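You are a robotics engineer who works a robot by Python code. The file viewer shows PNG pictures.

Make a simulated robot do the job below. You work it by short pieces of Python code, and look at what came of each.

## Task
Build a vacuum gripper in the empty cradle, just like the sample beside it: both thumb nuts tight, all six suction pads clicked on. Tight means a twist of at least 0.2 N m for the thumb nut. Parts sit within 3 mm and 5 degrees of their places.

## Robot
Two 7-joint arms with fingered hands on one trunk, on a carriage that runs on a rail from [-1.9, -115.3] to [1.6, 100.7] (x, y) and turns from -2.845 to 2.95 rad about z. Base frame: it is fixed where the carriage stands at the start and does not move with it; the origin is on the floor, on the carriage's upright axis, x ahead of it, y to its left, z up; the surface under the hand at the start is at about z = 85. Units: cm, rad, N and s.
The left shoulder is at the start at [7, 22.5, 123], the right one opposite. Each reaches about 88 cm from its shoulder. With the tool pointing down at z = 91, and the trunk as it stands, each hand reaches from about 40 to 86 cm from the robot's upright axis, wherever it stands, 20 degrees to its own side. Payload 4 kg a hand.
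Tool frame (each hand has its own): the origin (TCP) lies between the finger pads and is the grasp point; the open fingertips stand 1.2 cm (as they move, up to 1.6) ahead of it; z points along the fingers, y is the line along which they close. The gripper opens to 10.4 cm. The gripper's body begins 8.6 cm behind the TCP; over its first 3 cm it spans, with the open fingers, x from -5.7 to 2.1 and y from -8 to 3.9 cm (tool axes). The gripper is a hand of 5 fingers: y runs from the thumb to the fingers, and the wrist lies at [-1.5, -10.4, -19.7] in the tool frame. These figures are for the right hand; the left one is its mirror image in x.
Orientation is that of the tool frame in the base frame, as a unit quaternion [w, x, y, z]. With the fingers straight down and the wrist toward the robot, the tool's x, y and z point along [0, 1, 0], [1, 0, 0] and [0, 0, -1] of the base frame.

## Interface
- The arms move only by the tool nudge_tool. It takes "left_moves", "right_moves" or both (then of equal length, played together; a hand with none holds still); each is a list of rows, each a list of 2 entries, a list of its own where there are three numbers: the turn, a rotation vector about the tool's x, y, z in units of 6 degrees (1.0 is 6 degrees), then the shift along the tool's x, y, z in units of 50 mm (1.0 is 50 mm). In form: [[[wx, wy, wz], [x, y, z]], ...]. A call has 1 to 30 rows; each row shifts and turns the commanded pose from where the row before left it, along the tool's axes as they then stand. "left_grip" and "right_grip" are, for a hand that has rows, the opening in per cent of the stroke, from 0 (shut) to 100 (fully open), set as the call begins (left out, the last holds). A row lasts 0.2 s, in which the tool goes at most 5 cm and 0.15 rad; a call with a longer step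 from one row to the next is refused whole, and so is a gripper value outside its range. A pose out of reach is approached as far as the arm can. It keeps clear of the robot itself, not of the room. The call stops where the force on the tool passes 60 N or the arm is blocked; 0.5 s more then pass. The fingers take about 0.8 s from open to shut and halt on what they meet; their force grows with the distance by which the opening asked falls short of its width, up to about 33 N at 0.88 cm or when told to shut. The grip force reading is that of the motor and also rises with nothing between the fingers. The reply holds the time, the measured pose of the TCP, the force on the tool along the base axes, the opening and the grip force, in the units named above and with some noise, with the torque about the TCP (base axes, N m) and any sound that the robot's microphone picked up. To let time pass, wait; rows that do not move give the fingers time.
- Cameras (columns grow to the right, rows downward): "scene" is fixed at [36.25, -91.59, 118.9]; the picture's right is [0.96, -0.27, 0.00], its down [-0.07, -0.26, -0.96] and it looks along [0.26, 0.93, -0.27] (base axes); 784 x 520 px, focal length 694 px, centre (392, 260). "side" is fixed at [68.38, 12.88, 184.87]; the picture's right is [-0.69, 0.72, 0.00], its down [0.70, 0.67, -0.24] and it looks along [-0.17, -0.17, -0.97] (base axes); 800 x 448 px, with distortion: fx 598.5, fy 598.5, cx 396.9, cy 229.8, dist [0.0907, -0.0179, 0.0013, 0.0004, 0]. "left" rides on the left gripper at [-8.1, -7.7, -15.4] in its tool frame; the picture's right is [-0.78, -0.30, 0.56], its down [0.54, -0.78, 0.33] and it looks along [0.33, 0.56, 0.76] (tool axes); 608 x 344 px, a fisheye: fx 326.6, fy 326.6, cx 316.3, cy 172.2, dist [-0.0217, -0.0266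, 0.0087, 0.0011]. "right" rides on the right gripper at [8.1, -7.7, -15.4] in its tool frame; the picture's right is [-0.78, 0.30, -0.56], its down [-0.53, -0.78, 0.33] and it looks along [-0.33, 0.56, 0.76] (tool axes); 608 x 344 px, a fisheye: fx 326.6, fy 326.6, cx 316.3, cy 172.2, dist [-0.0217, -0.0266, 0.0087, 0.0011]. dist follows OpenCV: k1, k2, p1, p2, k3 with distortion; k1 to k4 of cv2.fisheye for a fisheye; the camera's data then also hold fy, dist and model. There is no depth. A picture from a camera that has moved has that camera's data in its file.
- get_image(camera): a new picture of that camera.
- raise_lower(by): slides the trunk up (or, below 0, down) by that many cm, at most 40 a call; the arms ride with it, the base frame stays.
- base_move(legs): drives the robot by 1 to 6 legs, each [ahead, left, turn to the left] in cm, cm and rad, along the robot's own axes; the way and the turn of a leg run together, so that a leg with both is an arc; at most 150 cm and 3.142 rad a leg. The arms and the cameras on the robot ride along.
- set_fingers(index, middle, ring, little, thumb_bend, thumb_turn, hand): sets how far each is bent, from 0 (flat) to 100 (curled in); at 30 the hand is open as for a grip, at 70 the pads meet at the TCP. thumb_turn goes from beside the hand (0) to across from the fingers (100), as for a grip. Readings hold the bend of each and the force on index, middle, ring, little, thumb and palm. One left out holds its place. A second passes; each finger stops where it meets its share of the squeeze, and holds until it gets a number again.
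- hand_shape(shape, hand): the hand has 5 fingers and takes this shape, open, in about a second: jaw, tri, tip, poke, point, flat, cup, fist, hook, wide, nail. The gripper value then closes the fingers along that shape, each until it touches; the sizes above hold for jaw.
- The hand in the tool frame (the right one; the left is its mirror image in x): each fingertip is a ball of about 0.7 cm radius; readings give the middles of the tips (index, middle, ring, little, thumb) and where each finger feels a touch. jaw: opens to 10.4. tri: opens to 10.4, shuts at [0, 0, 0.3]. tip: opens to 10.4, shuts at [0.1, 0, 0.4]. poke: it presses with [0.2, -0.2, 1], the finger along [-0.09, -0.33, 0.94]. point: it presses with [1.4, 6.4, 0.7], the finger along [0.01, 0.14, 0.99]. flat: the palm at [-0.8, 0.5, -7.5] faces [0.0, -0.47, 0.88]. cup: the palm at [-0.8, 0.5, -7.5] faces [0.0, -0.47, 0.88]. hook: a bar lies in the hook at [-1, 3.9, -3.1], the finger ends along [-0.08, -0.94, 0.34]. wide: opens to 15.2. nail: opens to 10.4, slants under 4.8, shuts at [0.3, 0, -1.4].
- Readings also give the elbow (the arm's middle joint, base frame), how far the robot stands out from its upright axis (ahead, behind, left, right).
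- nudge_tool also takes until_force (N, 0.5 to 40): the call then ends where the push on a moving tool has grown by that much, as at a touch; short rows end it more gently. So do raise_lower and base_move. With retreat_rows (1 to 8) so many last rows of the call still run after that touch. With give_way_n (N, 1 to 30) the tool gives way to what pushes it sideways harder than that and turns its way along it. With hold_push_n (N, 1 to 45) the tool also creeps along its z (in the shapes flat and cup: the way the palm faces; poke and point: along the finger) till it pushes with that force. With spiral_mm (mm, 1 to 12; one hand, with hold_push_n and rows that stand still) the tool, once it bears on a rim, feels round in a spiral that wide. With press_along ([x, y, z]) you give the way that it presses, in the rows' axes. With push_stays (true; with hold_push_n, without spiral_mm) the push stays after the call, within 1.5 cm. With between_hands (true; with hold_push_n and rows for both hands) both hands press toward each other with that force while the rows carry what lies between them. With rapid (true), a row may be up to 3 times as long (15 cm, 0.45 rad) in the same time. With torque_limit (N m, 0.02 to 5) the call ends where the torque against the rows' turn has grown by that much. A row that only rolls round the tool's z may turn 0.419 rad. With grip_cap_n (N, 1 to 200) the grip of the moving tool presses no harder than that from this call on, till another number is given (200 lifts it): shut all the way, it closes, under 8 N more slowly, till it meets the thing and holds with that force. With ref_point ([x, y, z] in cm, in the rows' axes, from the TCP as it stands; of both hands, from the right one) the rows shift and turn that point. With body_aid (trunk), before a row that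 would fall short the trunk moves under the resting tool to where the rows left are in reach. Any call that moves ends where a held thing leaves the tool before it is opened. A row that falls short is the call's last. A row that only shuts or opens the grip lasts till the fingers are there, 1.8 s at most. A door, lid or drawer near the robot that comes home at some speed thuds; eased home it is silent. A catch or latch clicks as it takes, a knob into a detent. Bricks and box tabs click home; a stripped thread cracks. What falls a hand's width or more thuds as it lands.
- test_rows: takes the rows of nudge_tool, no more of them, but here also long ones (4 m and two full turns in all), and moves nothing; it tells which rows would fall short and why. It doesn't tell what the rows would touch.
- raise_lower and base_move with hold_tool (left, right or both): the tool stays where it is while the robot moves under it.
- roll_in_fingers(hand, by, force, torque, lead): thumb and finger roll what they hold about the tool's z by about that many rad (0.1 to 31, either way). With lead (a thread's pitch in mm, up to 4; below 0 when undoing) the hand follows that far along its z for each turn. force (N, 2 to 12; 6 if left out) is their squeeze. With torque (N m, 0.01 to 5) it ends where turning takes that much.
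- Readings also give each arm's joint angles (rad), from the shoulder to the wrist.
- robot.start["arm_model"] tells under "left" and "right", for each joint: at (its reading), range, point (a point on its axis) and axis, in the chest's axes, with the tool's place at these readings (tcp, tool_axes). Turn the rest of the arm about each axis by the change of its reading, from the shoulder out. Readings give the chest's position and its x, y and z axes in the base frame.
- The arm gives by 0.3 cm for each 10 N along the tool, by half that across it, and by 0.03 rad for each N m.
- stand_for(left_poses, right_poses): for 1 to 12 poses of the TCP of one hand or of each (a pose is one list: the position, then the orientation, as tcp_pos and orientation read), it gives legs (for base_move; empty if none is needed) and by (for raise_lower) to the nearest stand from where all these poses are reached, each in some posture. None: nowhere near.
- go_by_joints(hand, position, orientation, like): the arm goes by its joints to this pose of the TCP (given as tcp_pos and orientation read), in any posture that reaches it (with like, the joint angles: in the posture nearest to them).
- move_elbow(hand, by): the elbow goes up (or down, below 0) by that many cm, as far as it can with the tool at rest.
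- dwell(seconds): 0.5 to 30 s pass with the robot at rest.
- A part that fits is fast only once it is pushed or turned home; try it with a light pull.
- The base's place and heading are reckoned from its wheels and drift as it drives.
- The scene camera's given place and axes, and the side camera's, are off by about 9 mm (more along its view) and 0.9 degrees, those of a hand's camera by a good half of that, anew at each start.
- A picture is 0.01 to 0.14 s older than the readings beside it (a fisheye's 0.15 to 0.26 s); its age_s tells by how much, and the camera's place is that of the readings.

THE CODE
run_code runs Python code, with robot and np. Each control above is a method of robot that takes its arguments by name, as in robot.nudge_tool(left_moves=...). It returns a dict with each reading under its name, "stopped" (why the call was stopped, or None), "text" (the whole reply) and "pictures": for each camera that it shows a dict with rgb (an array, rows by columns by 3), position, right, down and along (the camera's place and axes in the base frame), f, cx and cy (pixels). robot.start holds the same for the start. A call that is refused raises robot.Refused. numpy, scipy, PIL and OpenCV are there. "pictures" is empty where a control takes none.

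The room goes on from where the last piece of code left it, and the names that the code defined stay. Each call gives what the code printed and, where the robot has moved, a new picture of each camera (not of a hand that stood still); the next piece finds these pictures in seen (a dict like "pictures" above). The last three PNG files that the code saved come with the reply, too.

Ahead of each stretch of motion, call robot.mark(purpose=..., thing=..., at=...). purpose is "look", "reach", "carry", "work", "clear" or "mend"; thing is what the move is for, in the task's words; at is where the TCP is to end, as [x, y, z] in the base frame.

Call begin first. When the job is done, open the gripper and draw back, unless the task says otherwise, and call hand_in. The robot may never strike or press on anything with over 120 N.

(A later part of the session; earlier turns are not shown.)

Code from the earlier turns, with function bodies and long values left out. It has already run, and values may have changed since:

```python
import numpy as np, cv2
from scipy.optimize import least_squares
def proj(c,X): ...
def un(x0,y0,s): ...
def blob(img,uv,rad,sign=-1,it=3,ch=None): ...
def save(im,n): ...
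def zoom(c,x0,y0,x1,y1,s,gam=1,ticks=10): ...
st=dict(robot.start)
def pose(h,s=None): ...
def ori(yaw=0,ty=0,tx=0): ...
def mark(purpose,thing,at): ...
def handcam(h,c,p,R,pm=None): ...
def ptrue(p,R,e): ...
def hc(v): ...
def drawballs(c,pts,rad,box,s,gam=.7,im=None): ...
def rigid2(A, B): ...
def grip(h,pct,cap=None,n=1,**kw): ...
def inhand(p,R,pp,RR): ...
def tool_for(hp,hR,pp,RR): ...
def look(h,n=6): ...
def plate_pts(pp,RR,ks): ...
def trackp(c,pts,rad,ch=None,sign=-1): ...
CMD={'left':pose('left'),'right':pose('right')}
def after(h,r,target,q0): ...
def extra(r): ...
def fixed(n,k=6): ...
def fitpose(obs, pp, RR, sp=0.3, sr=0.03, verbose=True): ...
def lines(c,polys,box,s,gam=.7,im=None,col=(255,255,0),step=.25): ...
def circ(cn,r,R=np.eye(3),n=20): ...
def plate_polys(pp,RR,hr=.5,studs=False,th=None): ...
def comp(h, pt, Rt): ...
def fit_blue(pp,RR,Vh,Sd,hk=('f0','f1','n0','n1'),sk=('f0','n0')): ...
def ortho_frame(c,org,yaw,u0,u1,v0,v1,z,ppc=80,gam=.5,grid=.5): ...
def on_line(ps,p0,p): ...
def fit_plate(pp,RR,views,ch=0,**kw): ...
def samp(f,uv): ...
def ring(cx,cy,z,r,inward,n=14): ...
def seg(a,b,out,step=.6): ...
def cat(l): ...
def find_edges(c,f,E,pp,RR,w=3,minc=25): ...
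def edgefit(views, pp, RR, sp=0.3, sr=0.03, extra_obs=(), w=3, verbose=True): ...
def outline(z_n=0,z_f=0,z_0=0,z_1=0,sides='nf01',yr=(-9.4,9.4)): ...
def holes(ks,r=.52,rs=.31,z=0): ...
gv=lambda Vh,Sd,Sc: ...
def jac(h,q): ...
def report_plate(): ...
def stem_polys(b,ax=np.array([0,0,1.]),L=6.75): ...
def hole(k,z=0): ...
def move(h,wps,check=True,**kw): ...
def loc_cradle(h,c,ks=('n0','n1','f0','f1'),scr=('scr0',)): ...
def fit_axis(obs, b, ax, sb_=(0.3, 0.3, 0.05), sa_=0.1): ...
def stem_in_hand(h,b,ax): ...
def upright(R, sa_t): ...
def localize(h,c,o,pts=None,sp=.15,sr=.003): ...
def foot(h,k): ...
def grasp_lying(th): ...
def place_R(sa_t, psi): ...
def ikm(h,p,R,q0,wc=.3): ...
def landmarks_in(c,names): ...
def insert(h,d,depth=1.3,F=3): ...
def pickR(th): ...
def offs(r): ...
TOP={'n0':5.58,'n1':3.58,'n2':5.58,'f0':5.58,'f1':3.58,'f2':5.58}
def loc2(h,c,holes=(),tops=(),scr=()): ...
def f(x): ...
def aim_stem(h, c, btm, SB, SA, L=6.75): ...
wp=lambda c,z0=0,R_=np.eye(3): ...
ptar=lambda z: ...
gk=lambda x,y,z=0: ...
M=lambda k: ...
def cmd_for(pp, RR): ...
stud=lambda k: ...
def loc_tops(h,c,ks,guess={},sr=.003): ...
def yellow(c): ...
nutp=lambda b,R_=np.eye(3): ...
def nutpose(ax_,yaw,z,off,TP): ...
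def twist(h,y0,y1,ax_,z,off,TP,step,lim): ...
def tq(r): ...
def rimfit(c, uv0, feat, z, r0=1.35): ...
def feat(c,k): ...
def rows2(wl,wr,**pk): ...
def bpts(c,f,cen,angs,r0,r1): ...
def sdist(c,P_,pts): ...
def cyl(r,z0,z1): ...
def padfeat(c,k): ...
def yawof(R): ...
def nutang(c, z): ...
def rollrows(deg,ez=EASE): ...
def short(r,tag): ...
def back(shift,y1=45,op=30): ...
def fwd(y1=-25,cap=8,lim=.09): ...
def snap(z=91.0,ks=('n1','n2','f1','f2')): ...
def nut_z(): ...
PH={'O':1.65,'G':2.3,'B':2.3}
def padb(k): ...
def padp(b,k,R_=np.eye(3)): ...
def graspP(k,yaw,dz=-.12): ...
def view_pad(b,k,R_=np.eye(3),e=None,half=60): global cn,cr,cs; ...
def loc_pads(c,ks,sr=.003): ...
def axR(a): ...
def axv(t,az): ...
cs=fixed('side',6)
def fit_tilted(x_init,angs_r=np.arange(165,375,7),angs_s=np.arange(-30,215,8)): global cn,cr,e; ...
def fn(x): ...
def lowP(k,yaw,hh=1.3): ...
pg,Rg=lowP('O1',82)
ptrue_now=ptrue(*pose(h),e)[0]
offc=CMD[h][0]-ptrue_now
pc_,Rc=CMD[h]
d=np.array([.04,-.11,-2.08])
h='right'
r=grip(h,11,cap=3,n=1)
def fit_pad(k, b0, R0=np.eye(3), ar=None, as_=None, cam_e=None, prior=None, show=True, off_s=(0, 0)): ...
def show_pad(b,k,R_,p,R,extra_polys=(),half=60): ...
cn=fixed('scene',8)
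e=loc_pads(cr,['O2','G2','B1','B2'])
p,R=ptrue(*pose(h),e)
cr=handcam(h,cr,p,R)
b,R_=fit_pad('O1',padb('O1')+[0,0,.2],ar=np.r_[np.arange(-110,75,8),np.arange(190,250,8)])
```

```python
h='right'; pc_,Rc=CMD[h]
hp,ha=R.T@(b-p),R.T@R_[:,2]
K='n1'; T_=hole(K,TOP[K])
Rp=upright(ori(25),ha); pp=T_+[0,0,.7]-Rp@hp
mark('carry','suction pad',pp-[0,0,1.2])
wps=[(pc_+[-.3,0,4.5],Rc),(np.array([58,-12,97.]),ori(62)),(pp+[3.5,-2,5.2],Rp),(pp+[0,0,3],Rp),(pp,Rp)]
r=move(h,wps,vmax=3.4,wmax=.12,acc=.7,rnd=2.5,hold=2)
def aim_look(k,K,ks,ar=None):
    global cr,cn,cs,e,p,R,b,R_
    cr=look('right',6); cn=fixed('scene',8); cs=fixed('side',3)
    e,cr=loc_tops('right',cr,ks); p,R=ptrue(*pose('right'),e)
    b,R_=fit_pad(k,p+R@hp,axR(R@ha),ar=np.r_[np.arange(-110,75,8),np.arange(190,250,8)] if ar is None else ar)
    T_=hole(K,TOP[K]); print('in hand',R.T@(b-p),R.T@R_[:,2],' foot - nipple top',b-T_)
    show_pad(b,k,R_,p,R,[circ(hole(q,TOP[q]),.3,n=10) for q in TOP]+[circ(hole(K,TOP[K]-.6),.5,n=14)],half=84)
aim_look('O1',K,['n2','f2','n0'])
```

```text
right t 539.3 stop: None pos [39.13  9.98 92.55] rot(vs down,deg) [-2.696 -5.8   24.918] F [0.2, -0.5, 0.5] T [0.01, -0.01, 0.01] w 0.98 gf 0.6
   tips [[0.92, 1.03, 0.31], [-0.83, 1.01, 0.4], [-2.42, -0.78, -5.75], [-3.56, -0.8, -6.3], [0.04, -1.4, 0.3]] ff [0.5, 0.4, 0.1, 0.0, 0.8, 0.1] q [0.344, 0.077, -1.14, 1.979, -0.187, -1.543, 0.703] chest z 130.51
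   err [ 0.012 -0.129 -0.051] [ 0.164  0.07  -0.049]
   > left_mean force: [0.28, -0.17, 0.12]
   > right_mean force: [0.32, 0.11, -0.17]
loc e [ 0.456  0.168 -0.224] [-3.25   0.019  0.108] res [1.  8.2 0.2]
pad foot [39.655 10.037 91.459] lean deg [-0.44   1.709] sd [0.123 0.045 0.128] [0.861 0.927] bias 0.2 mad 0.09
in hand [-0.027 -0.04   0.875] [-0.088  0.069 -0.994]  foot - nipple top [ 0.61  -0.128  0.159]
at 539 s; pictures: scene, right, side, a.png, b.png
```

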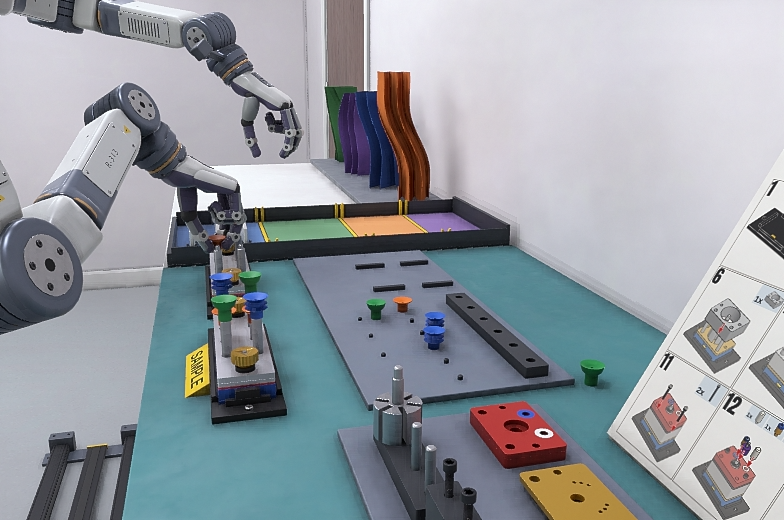

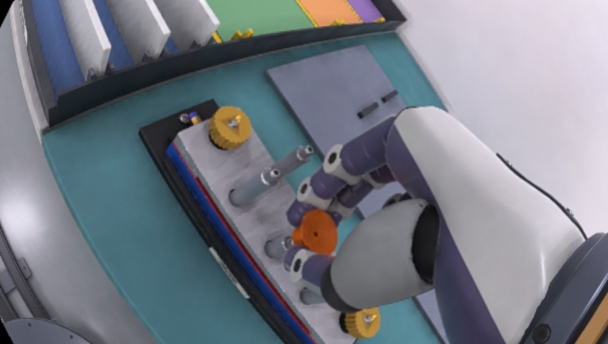

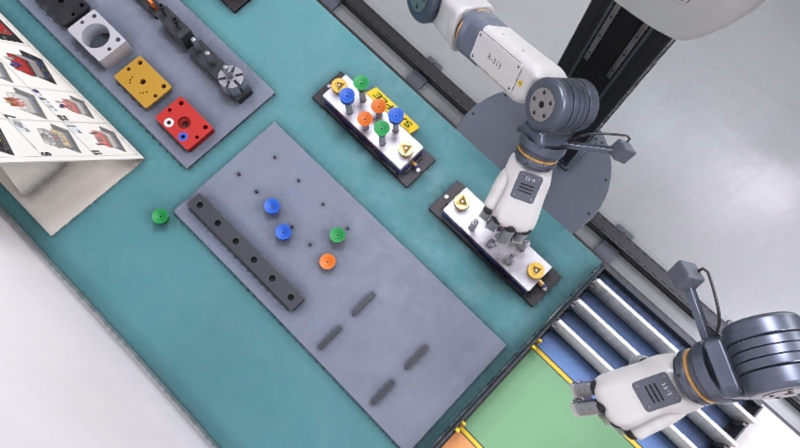

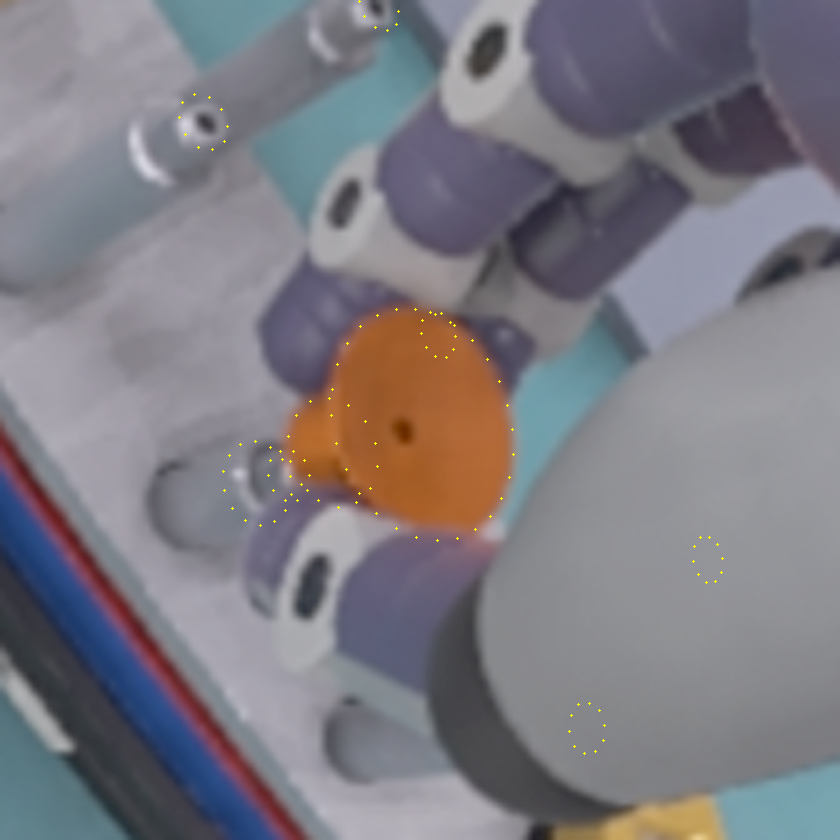

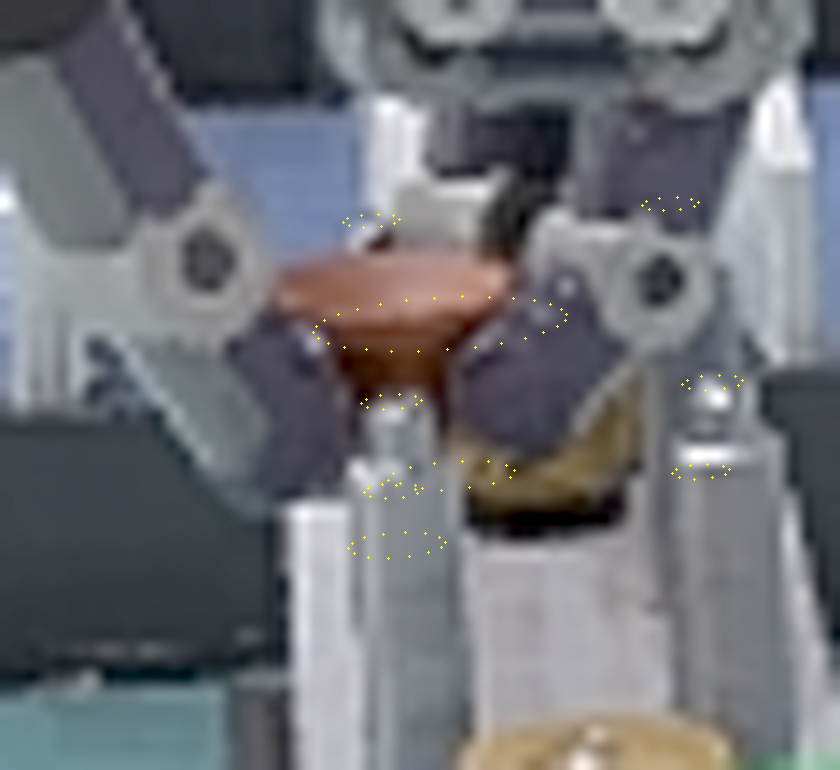

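```python
TOP['s0']=2.9; TOP['s1']=2.9
cr0=look('right',10); cn=fixed('scene',12)
OFFS=np.array([.35,.2])
def joint_fit(k,K,ks,ar,as_,b0=None,R0=None,extra_o={},box=None):
    global cr,e,p,R,b,R_
    T0=pose('right'); H=PH[k[0]]; rimP=cyl(1.31,-.06,0)
    e,cr=loc_tops('right',cr0,ks); p,R=ptrue(*T0,e)
    pts={q:hole(q,TOP[q]-.03) for q in ks}
    o=trackp(cr,pts,.2,None,-1)
    for q,(X,uv) in extra_o.items(): pts[q]=np.array(X); o[q]=np.array(uv)
    Xs=np.array([pts[q] for q in o]); uvs=np.array([o[q] for q in o])
    b=p+R@hp if b0 is None else b0; R_=axR(R@ha) if R0 is None else R0; top=b+R_@[0,0,H]; a0=R_[:,2]; x=np.r_[top,a0[:2]/a0[2],.15,e]
    for it in range(2):
        cr=handcam('right',cr0,*ptrue(*T0,x[6:]))
        bl=bpts(cr,padfeat(cr,k[0]),proj(cr,x[:3])[0],ar,14,31)
        bs=as_ if np.ndim(as_)==2 else bpts(cn,padfeat(cn,k[0]),proj(cn,x[:3])[0]+OFFS,as_,1.,14)
        def fn(x,parts=False):
            c=handcam('right',cr0,*ptrue(*T0,x[6:])); R_=axR([x[3],x[4],1]); P_=x[:3]+rimP@R_.T
            o_=[(sdist(c,P_,bl)-x[5])/.3,(sdist(cn,P_,bs-OFFS))/.3,((proj(c,Xs)-uvs)/.4).ravel(),[(x[5]-.15)/.2],x[3:5]/.3,x[6:9]/.15,x[9:]/.003]
            return o_ if parts else np.concatenate(o_)
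        s=least_squares(fn,x,loss='soft_l1'); x=s.x
    e=x[6:]; p,R=ptrue(*T0,e); cr=handcam('right',cr0,p,R); R_=axR([x[3],x[4],1]); b=x[:3]-R_@[0,0,H]
    sd=np.sqrt(np.diag(np.linalg.inv(s.jac.T@s.jac))); pr=fn(x,True); T_=hole(K,TOP[K])
    print('e',e[:3],np.degrees(e[3:]),'res scene',np.round(pr[1]*.3,1),'marks',np.round(pr[2]*.4,1),'bias',round(x[5],2))
    print('foot - nipple top',b-T_,'lean',np.degrees(np.arctan(x[3:5])),'sd',sd[:3],np.degrees(sd[3:5]),'in hand',R.T@(b-p),R.T@R_[:,2])
    ex=[circ(hole(q,TOP[q]),.28,n=10) for q in TOP]+[circ(hole(K,TOP[K]-.6),.5,n=14),circ(hole(K,1.03),.5,n=14)]
    uv=proj(cr,x[:3])[0]; x0,y0=int(uv[0])-70,int(uv[1])-70; save(lines(cr,padp(b,k,R_)+ex,(x0,y0,x0+130,y0+120),8),'a.png')
    uv=proj(cn,x[:3])[0]; x0,y0=int(uv[0])-25,int(uv[1])-15; im=lines(cn,padp(b,k,R_)+ex,(x0,y0,x0+50,y0+40),18)
    for q in bs: cv2.circle(im,tuple(int(v) for v in (q-[x0,y0]+.5)*18),2,(255,0,0),-1)
    save(im,'b.png'); return b-T_
uv=proj(cn,b+R_@[0,0,1.65])[0]; ub=un(int(uv[0])-30,int(uv[1])-22,14)
sp=np.array([ub(*q) for q in [(272,290),(300,262),(340,252),(395,247),(450,250),(490,258)]])
AR=np.r_[np.arange(-110,60,8),np.arange(190,250,8)]
d=joint_fit('O1','n1',['n2','f2'],AR,sp)
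save(zoom(cr,190,90,390,344,4),'c.png')
```

```text
loc e [ 0.066  0.235 -0.107] [-0.009  0.048 -0.119] res [0.7 8. ]
e [ 0.101  0.257 -0.124] [-0.04  0.06  0.02] res scene [-1.1  0.1  0.1  0.1  0.1  0.3] marks [ 0.2 -0.3 -1.8  1.5] bias 0.05
foot - nipple top [-0.043  0.179  0.592] lean [-2.529 -4.482] sd [0.04  0.041 0.033] [0.869 1.101] in hand [ 0.228 -0.208  0.504] [-0.119  0.014 -0.993]
at 539 s; pictures: a.png, b.png, c.png
```

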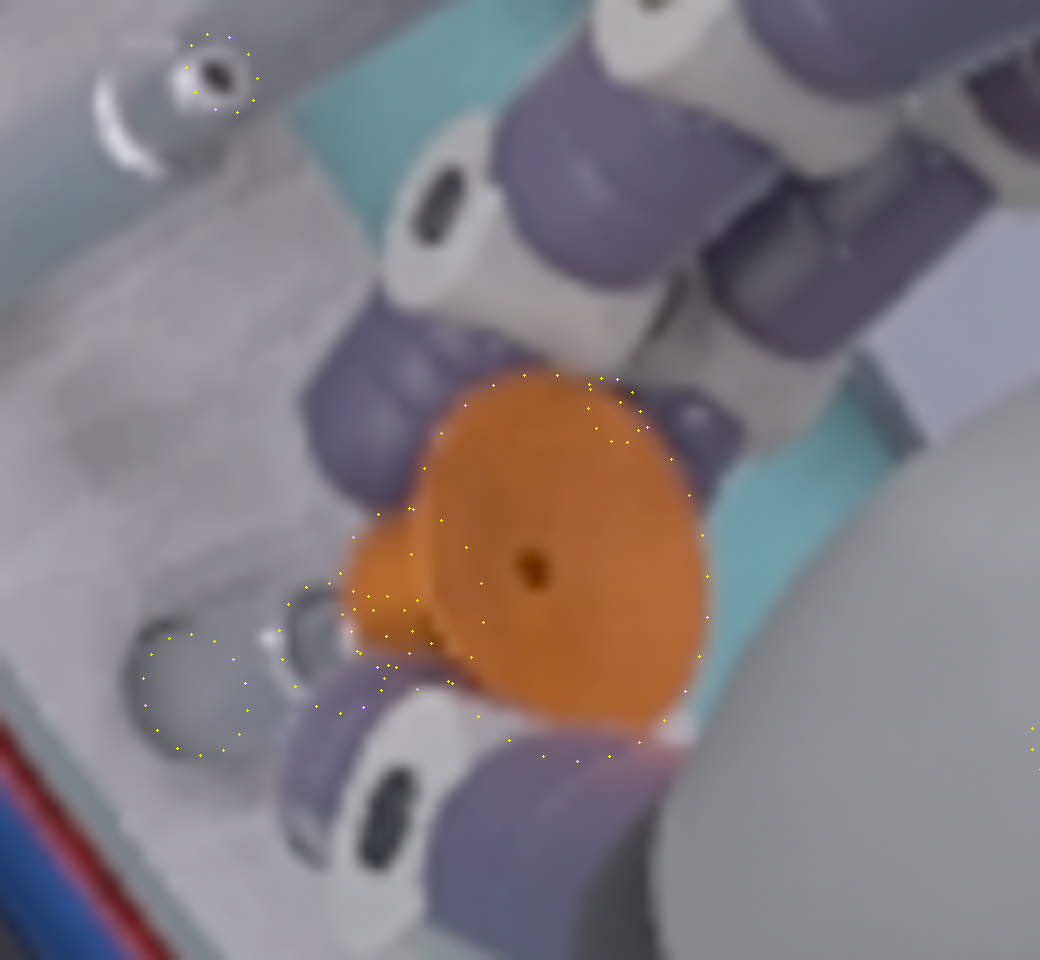

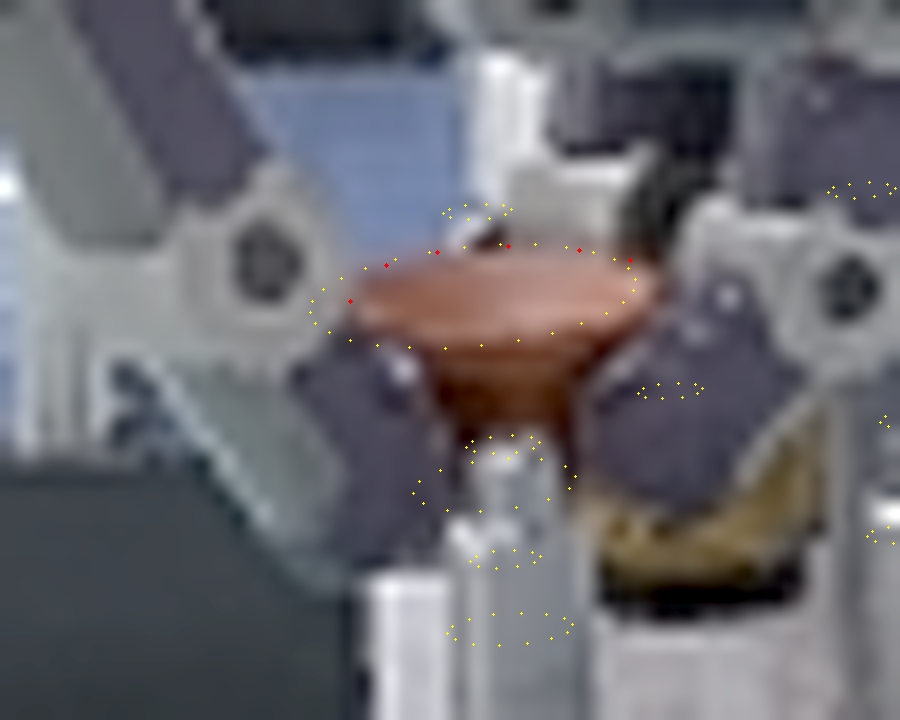

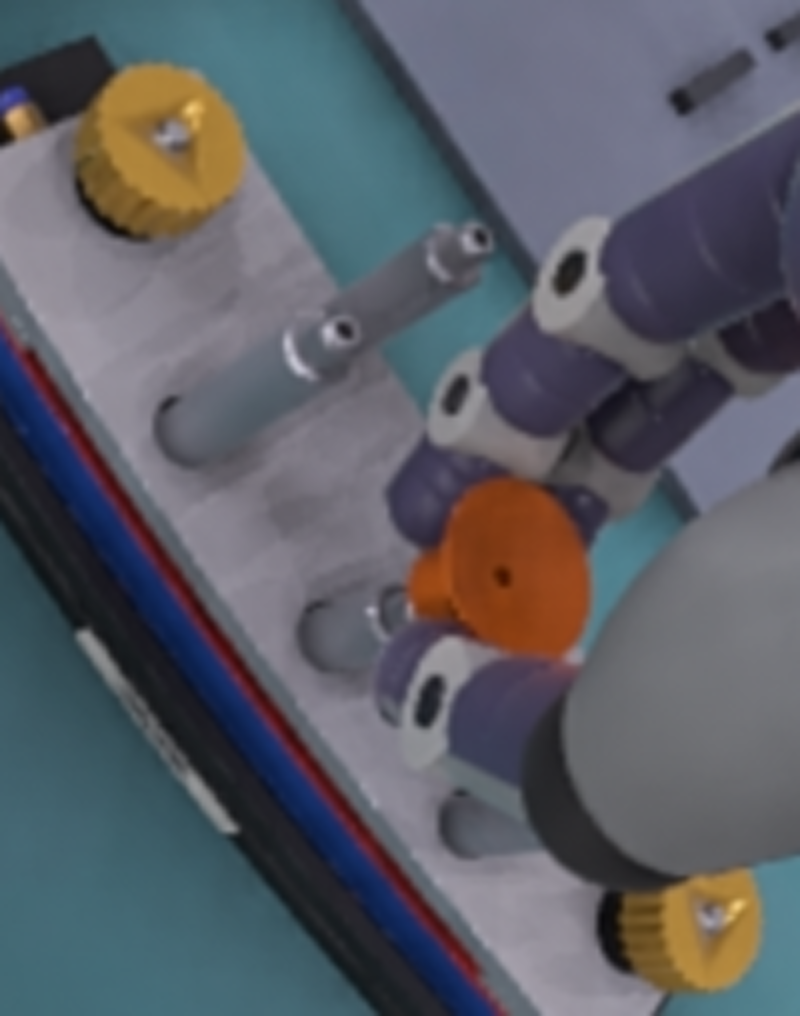

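```python
def joint_fit2(k,K,marks,ar,sp,neck_r=None,neck_s=None,centre_s=None,bl_pts=None):
    global cr,e,p,R,b,R_
    T0=pose('right'); H=PH[k[0]]; rimP=cyl(1.31,-.06,0); neckP=cyl(.65,-H,-H+.6)
    Xs=np.array([hole(q,TOP[q]-.03) for q in marks]); uvs=np.array([marks[q] for q in marks])
    p,R=T0; b=p+R@hp; R_=axR(R@ha); top=b+R_@[0,0,H]; a0=R_[:,2]; x=np.r_[top,a0[:2]/a0[2],.15,np.zeros(6)]
    for it in range(2):
        cr=handcam('right',cr0,*ptrue(*T0,x[6:]))
        bl=bpts(cr,padfeat(cr,k[0]),proj(cr,x[:3])[0],ar,14,31) if bl_pts is None else bl_pts
        def fn(x,parts=False):
            c=handcam('right',cr0,*ptrue(*T0,x[6:])); R_=axR([x[3],x[4],1]); P_=x[:3]+rimP@R_.T; N_=x[:3]+neckP@R_.T
            o_=[(sdist(c,P_,bl)-x[5])/.35,sdist(cn,P_,sp-OFFS)/.3 if sp is not None else [],((proj(c,Xs)-uvs)/.4).ravel(),
                (sdist(c,N_,neck_r)-x[5])/.4 if neck_r is not None else [], sdist(cn,N_,neck_s-OFFS)/.3 if neck_s is not None else [],
                (proj(cn,x[:3])[0]+OFFS-centre_s)/.2 if centre_s is not None else [],
                [(x[5]-.15)/.2],x[3:5]/.3,x[6:9]/.15,x[9:]/.003]
            return o_ if parts else np.concatenate(o_)
        s=least_squares(fn,x,loss='soft_l1'); x=s.x
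    e=x[6:]; p,R=ptrue(*T0,e); cr=handcam('right',cr0,p,R); R_=axR([x[3],x[4],1]); b=x[:3]-R_@[0,0,H]
    sd=np.sqrt(np.diag(np.linalg.inv(s.jac.T@s.jac))); pr=fn(x,True); T_=hole(K,TOP[K])
    print('e',e[:3],np.degrees(e[3:]),'bias',round(x[5],2)); [print('   res',np.round(np.array(q),1)) for q in pr[:6] if len(q)]
    print('foot - nipple top',b-T_,'lean',np.degrees(np.arctan(x[3:5])),'sd',sd[:3],np.degrees(sd[3:5]),'in hand',R.T@(b-p),R.T@R_[:,2])
    ex=[circ(hole(q,TOP[q]),.28,n=10) for q in TOP]+[circ(hole(K,TOP[K]-.6),.5,n=14),circ(hole(K,1.03),.5,n=14)]
    uv=proj(cr,x[:3])[0]; x0,y0=int(uv[0])-70,int(uv[1])-70; save(lines(cr,padp(b,k,R_)+ex,(x0,y0,x0+130,y0+120),8),'a.png')
    uv=proj(cn,x[:3])[0]; x0,y0=int(uv[0])-25,int(uv[1])-15; save(lines(cn,padp(b,k,R_)+ex,(x0,y0,x0+50,y0+40),18),'b.png'); return b-T_
uv=proj(cn,b+R_@[0,0,1.65])[0]; ub=un(int(uv[0])-25,int(uv[1])-15,18)
uv=proj(cr,b+R_@[0,0,1.65])[0]; ua=un(int(uv[0])-70,int(uv[1])-70,8)
uc=un(190,90,4)
marks={'f2':blob(cr0['rgb'],uc(481,238),2.6),'n2':blob(cr0['rgb'],uc(343,331),3),'s1':uc(171,133),'s0':uc(711,915)}; print(marks)
nr=bpts(cr,padfeat(cr,'O'),ua(415,580),np.arange(140,235,12),4,14)
d=joint_fit2('O1','n1',marks,AR,None,neck_r=nr,centre_s=ub(512,297))
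```

```text
{'f2': array([309.932, 148.669]), 'n2': array([275.886, 172.121]), 's1': array([232.375, 122.875]), 's0': array([367.375, 318.375])}
e [ 0.056  0.22  -0.028] [-0.251  0.041 -0.112] bias 0.09
   res [ 0.2 -0.2  0.1 -0.3 -0.1  0.5 -0.  -0.1 -0.  -0.4 -0.3  0.5  0.2 -0.  -0.2 -0.4 -0.1  0.3  0.4  0.2  0.  -0.8 13.5  0.5 -0.8 -0.6 -0.1 -0.3  0.1 -0.3]
   res [-1.8  1.  -1.7 -1.3  2.6  0.5  0.2  0.7]
   res [-0.9  0.4  0.7  0.2  0.1 -0.1 -0.1 -0.1]
   res [-2.5  4.6]
foot - nipple top [0.099 0.032 0.473] lean [-1.218 -2.448] sd [0.085 0.042 0.095] [0.895 0.564] in hand [ 0.067 -0.103  0.74 ] [-0.101  0.048 -0.994]
at 539 s; pictures: a.png, b.png
```

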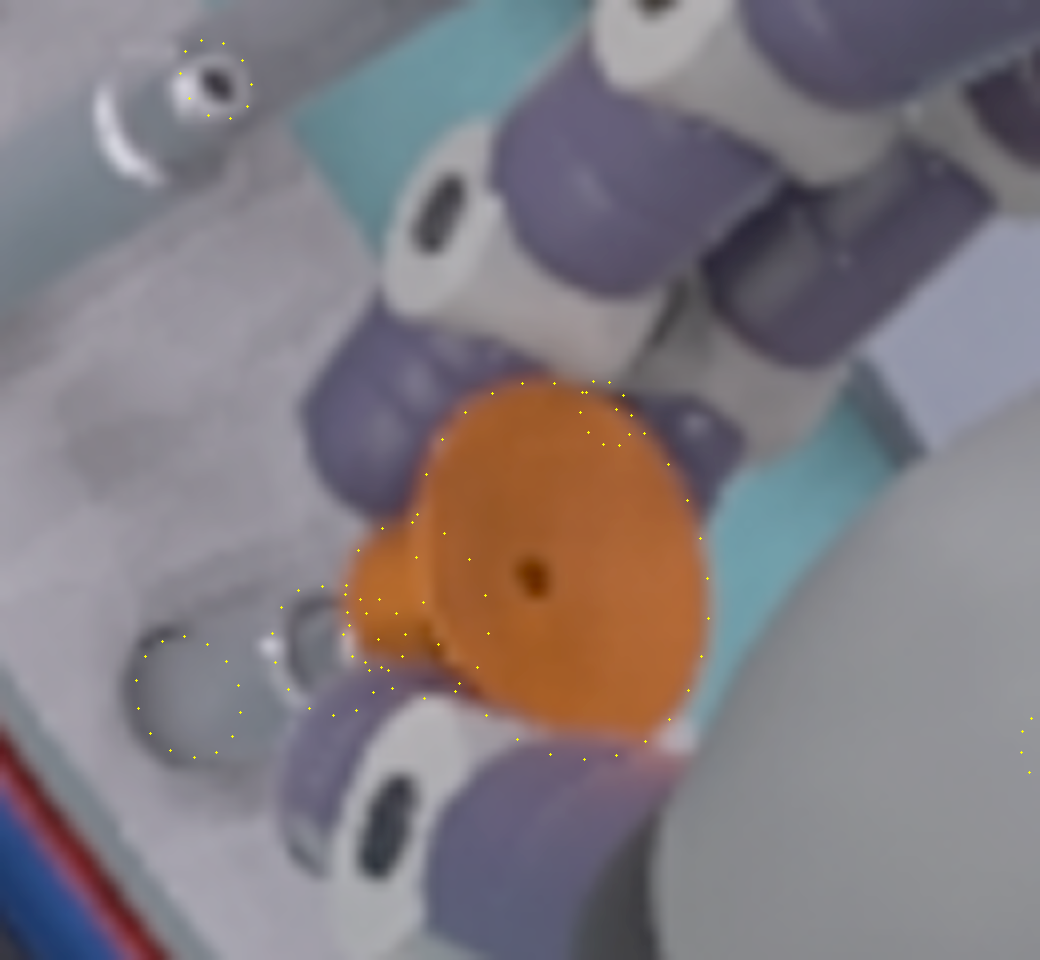

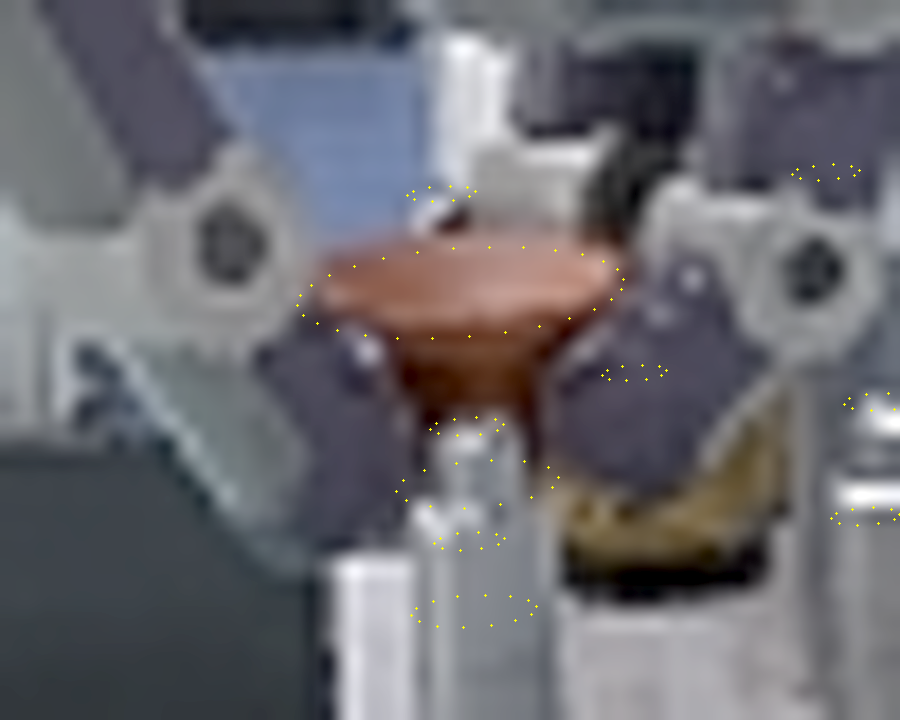

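```python
h='right'; pc_,Rc=CMD[h]; hp,ha=R.T@(b-p),R.T@R_[:,2]; top_px0=proj(cr,b+R_@[0,0,1.65])[0]; p_h=p.copy()
a=pc_+[-.06,-.08,-.2]
r=move(h,[(a,Rc),(a-[0,0,.7],Rc)],vmax=.2,acc=.12,rnd=.1,until_force=2.5,hold=1); print(r.get('right_touch'))
cr0=look('right',8); cn=fixed('scene',10)
def auto_marks(qs,e0):
    c=handcam('right',cr0,*ptrue(*pose('right'),e0)); o={}
    for q in qs:
        X=hole(q,TOP[q]-.03); uv=proj(c,X)[0]; ppc=c['f']/np.linalg.norm(X-c['position'])
        if q[0]=='s':
            f=padfeat(c,'Y'); o[q]=blob(np.repeat(f[...,None],3,2),uv,.42*ppc,it=5)
        else:
            g=c['rgb'].astype(np.float32).mean(2); s1=.09*ppc
            # dark hole inside a bright ring
            g0=cv2.GaussianBlur(g,(0,0),s1); w=int(.28*ppc); x0,y0=int(round(uv[0]))-w,int(round(uv[1]))-w; rr_=.19*ppc
            ring_=[cv2.warpAffine(g0,np.float32([[1,0,rr_*np.cos(t)],[0,1,rr_*np.sin(t)]]),g0.shape[::-1]) for t in np.arange(8)*np.pi/4]
            sc=np.sort(np.array(ring_),0)[1]-g0; sub=sc[y0:y0+2*w+1,x0:x0+2*w+1]; j,i=np.unravel_index(sub.argmax(),sub.shape)
            o[q]=blob(c['rgb'],(x0+i,y0+j),max(2.,.14*ppc),it=2)
    return o
marks=auto_marks(['n2','f2','s1'],e); print(marks)
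AR=np.r_[np.arange(-110,50,8),np.arange(200,250,8)]
d=joint_fit2('O1','n1',marks,AR,None); print('hand moved',p-p_h)
```

```text
right t 540.9 stop: None pos [39.16  9.96 91.71] rot(vs down,deg) [-2.778 -5.719 24.918] F [0.1, -0.6, -0.1] T [0.02, -0.01, -0.02] w 0.98 gf 0.9
   tips [[0.92, 1.03, 0.31], [-0.83, 1.01, 0.4], [-2.42, -0.78, -5.75], [-3.56, -0.8, -6.3], [0.04, -1.4, 0.3]] ff [0.4, 0.3, 0.0, 0.0, 0.9, 0.0] q [0.335, 0.086, -1.143, 1.967, -0.19, -1.518, 0.709] chest z 130.51
   err [ 0.102 -0.069  0.009] [ 0.067  0.132 -0.055]
[[0.59, 0.69, -0.08], [-0.4, 0.59, 0.06], None, None, [0.0, -0.81, -0.04]]
{'n2': array([282.487, 165.359]), 'f2': array([316.913, 142.55 ]), 's1': array([236.397, 116.97 ])}
e [ 0.13   0.18  -0.052] [ 0.074 -0.04  -0.116] bias 0.15
   res [ 0.2 -0.1  0.  -0.4 -0.1  0.4 -0.1  0.   0.1 -0.5 -0.2  0.7  0.2  0.2 -0.1 -0.2 -0.2  0.1  0.  -0.   0.3 -0.5 -0.2  0.2 -0.   0.2 -0.1]
   res [-0.4  0.  -0.6  0.7  3.7 -1.3]
foot - nipple top [ 0.09   0.019 -0.286] lean [-0.67  -3.445] sd [0.31  0.082 0.323] [0.925 1.8  ] in hand [ 0.147 -0.178  0.623] [-0.117  0.051 -0.992]
hand moved [ 0.104 -0.061 -0.864]
at 541 s; pictures: scene, right, side, a.png, b.png
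```

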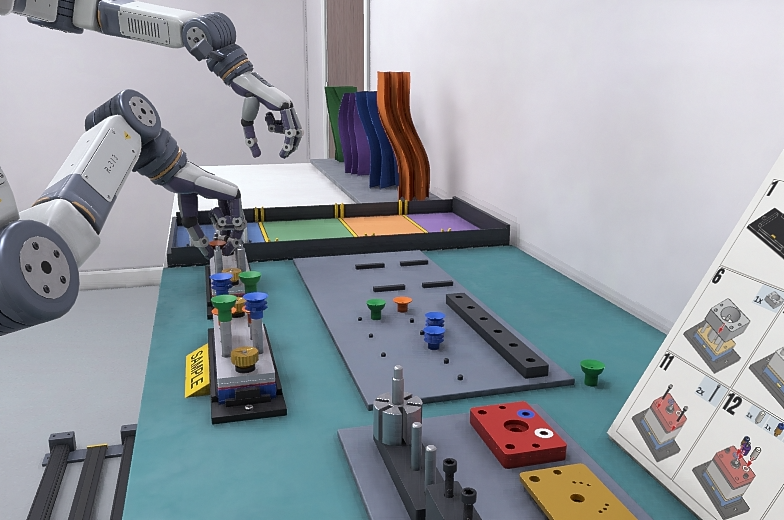

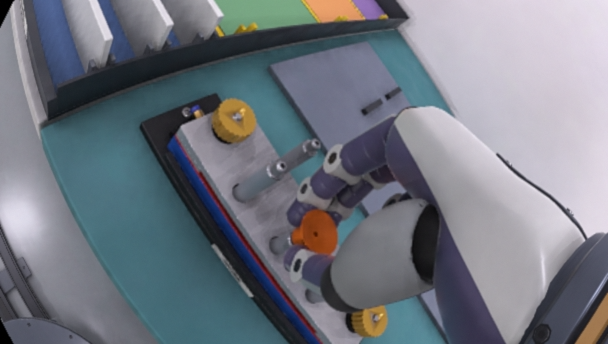

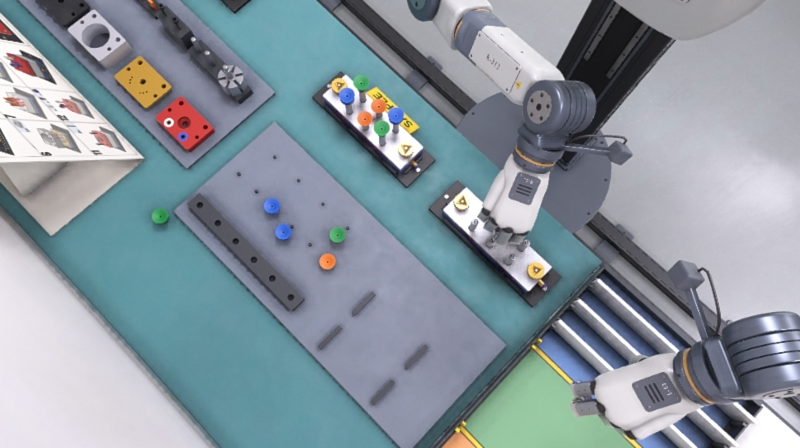

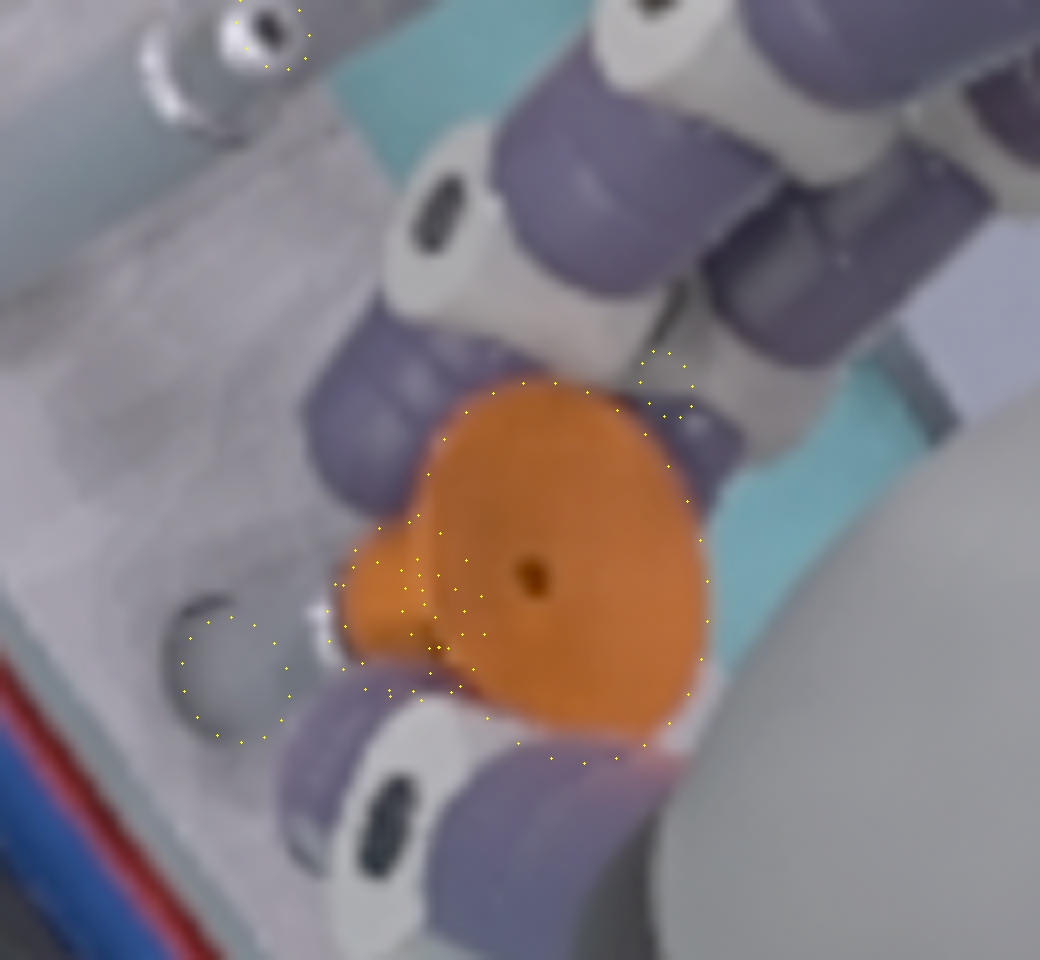

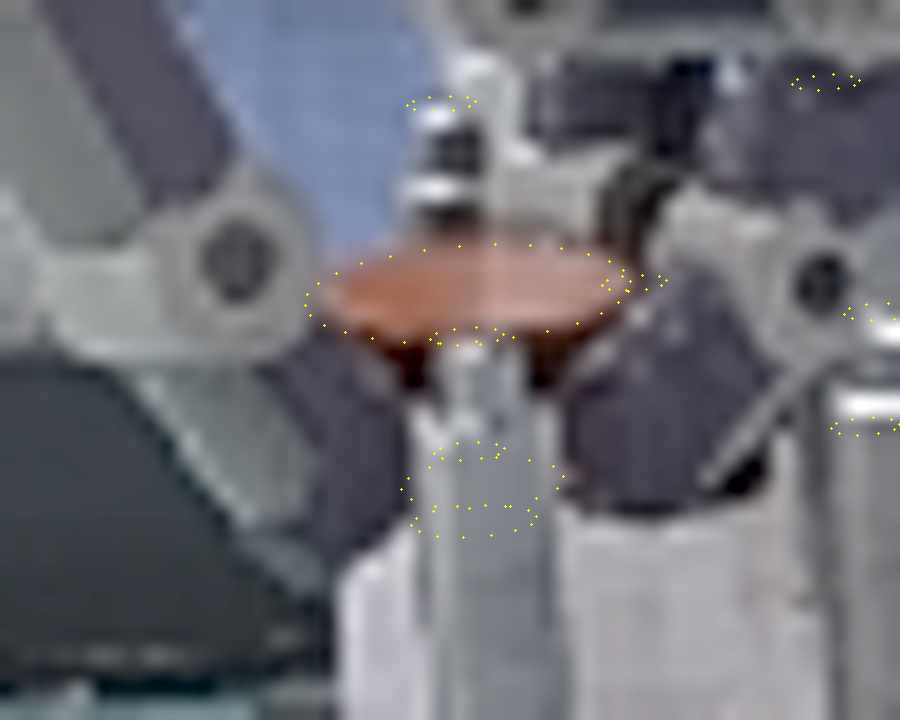

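```python
h='right'; pc_,Rc=CMD[h]; p_h=p.copy()
mark('work','suction pad',pc_-[0,0,.5])
r=move(h,[(pc_+[-.04,0,-.5],Rc)],vmax=.2,acc=.15,until_force=4,hold=1); print(r.get('right_touch'),r.get('heard'))
cr0=look('right',8); cn=fixed('scene',10)
marks=auto_marks(['n2','f2','s1'],e)
d=joint_fit2('O1','n1',marks,AR,None); print('hand moved',p-p_h)
```

```text
right t 542.1 stop: None pos [38.94 10.16 91.18] rot(vs down,deg) [-2.696 -5.8   24.918] F [-0.3, -0.9, 0.2] T [-0.01, -0.05, 0.0] w 0.98 gf 0.5
   tips [[0.92, 1.03, 0.31], [-0.83, 1.01, 0.4], [-2.42, -0.78, -5.75], [-3.56, -0.8, -6.3], [0.04, -1.22, 0.27]] ff [0.4, 0.5, 0.0, 0.0, 0.7, 0.0] q [0.33, 0.089, -1.147, 1.957, -0.197, -1.503, 0.714] chest z 130.51
   err [-0.078  0.131 -0.021] [ 0.164  0.07  -0.049]
[[0.56, 0.52, 0.29], [-0.3, 0.57, 0.33], None, None, [0.0, -0.78, 0.27]] None
e [ 0.244  0.022 -0.056] [ 0.041 -0.039 -0.077] bias 0.15
   res [ 0.4 -0.2 -0.3 -1.2  0.2  0.   0.1  0.3  0.2  0.3  0.4  0.2 -0.3 -0.6 -0.9 -0.1  0.8 -0.3 -0.1  0.4 -0.3 -0.1  0.6  0.2 -0.6 -0.   0.4]
   res [-0.3  0.3 -0.6  0.   4.3 -0.4]
foot - nipple top [ 0.215 -0.044 -0.853] lean [-2.438  0.165] sd [0.277 0.07  0.279] [1.086 1.864] in hand [-0.043 -0.017  0.682] [-0.046  0.051 -0.998]
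hand moved [-0.106  0.042 -0.534]
at 542 s; pictures: scene, right, side, a.png, b.png
```

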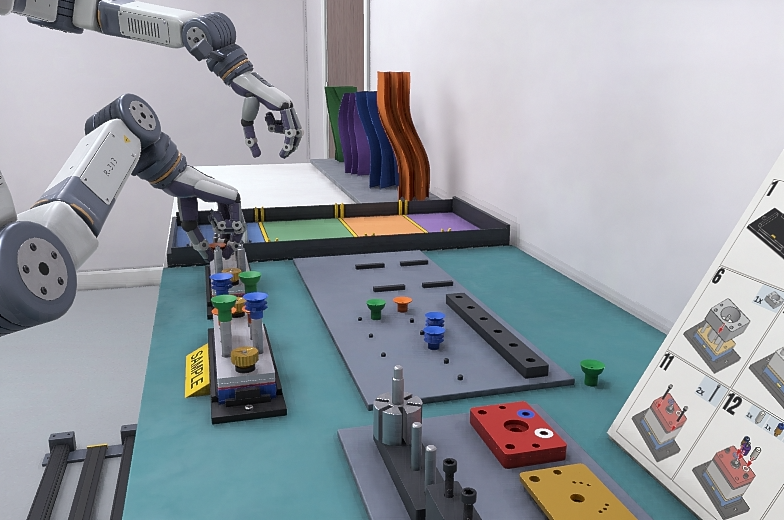

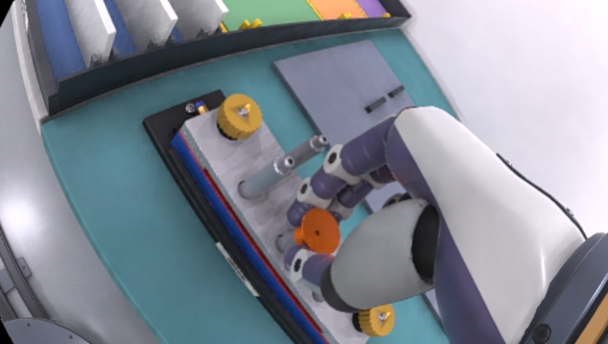

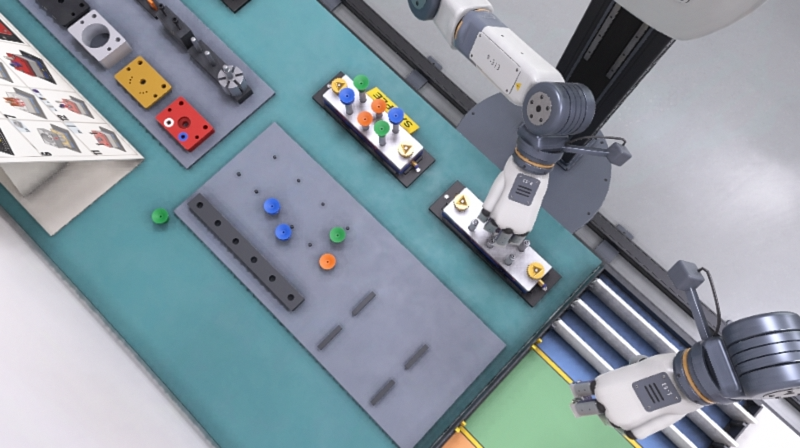

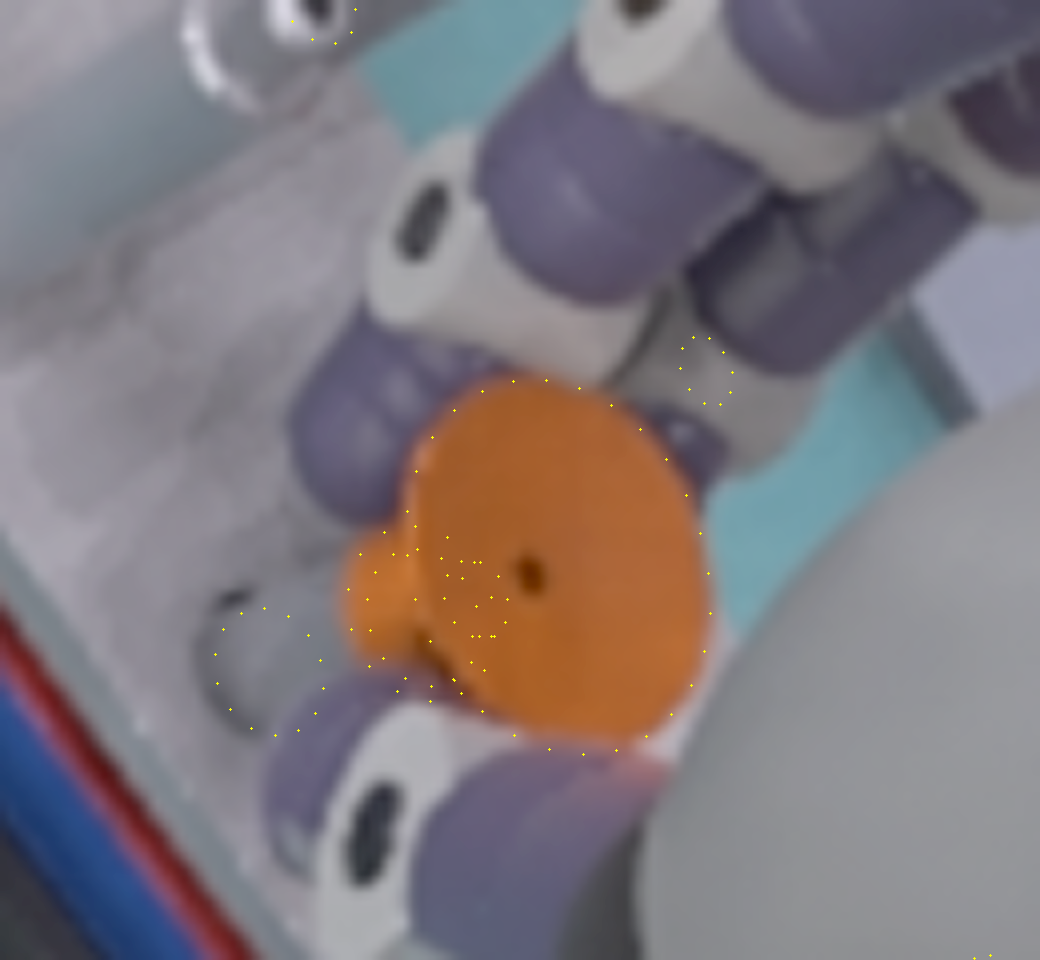

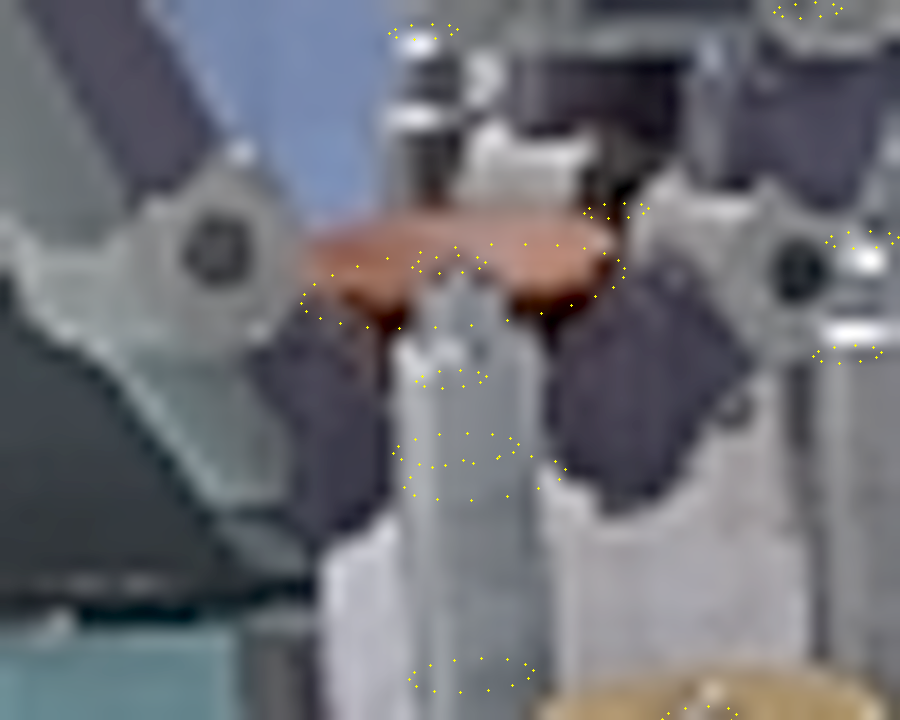

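```python
h='right'; pc_,Rc=CMD[h]; offc=pc_-p; print('cmd-true',offc)
TPC=np.array([0,.15,0.])
Rq=ori(25); T_=hole('n1',TOP['n1']); padtop=T_+[0,0,-.6+1.65]
pq=padtop+[0,0,1.25+.75]-Rq@TPC+offc
mark('work','suction pad',pq-[0,0,.9])
r=move(h,[(pc_+[0,0,1.6],Rc),(pq,Rq)],grip=28,grip_cap_n=10,pre=2,vmax=.9,acc=.45,rnd=.6,until_force=4)
cr0=look('right',8); cn=fixed('scene',10)
marks=auto_marks(['n2','f2','s1'],e)
hp,ha=inhand(*pose(h),padtop-[0,0,1.65],np.eye(3)); ha=ha[:,2]
uv=proj(cn,padtop)[0]
d=joint_fit2('O1','n1',marks,np.r_[np.arange(-150,20,8)],None)
save(zoom(cn,195,225,260,265,16,.7),'c.png')
```

```text
cmd-true [-0.165 -0.152  0.078]
right t 545.3 stop: None pos [38.78 10.02 94.38] rot(vs down,deg) [ 0.082  0.082 25.321] F [-0.6, -0.1, -1.0] T [-0.02, 0.04, -0.02] w 2.98 gf 0.1
   tips [[0.88, 2.26, 0.39], [-0.86, 2.2, 0.36], [-2.37, -0.69, -5.6], [-3.54, -0.77, -6.14], [0.0, -2.29, 0.24]] ff [0.1, 0.0, 0.1, 0.0, 0.0, 0.1] q [0.368, 0.051, -1.063, 2.009, -0.042, -1.627, 0.668] chest z 130.51
   err [ 0.036  0.072 -0.048] [0.062 0.097 0.321]
e [ 0.203  0.066 -0.165] [-0.019  0.068 -0.014] bias 0.15
   res [-0.1  0.1 -0.2  0.1  0.1 -0.2 -0.   0.6 -0.4 -0.1 -0.3 -0.2  0.4  0.8  0.   0.  -0.3 -0.   0.  -0.2 -0.2  0.4]
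   res [13.3 -8.7 -4.8  1.7 -0.1  0.2]
foot - nipple top [ 0.547 -0.156 -1.304] lean [-0.908  0.133] sd [0.56  0.138 0.852] [2.367 5.384] in hand [-0.339  0.527  4.217] [ 0.011 -0.016 -1.   ]
at 545 s; pictures: scene, right, side, a.png, b.png, c.png
```

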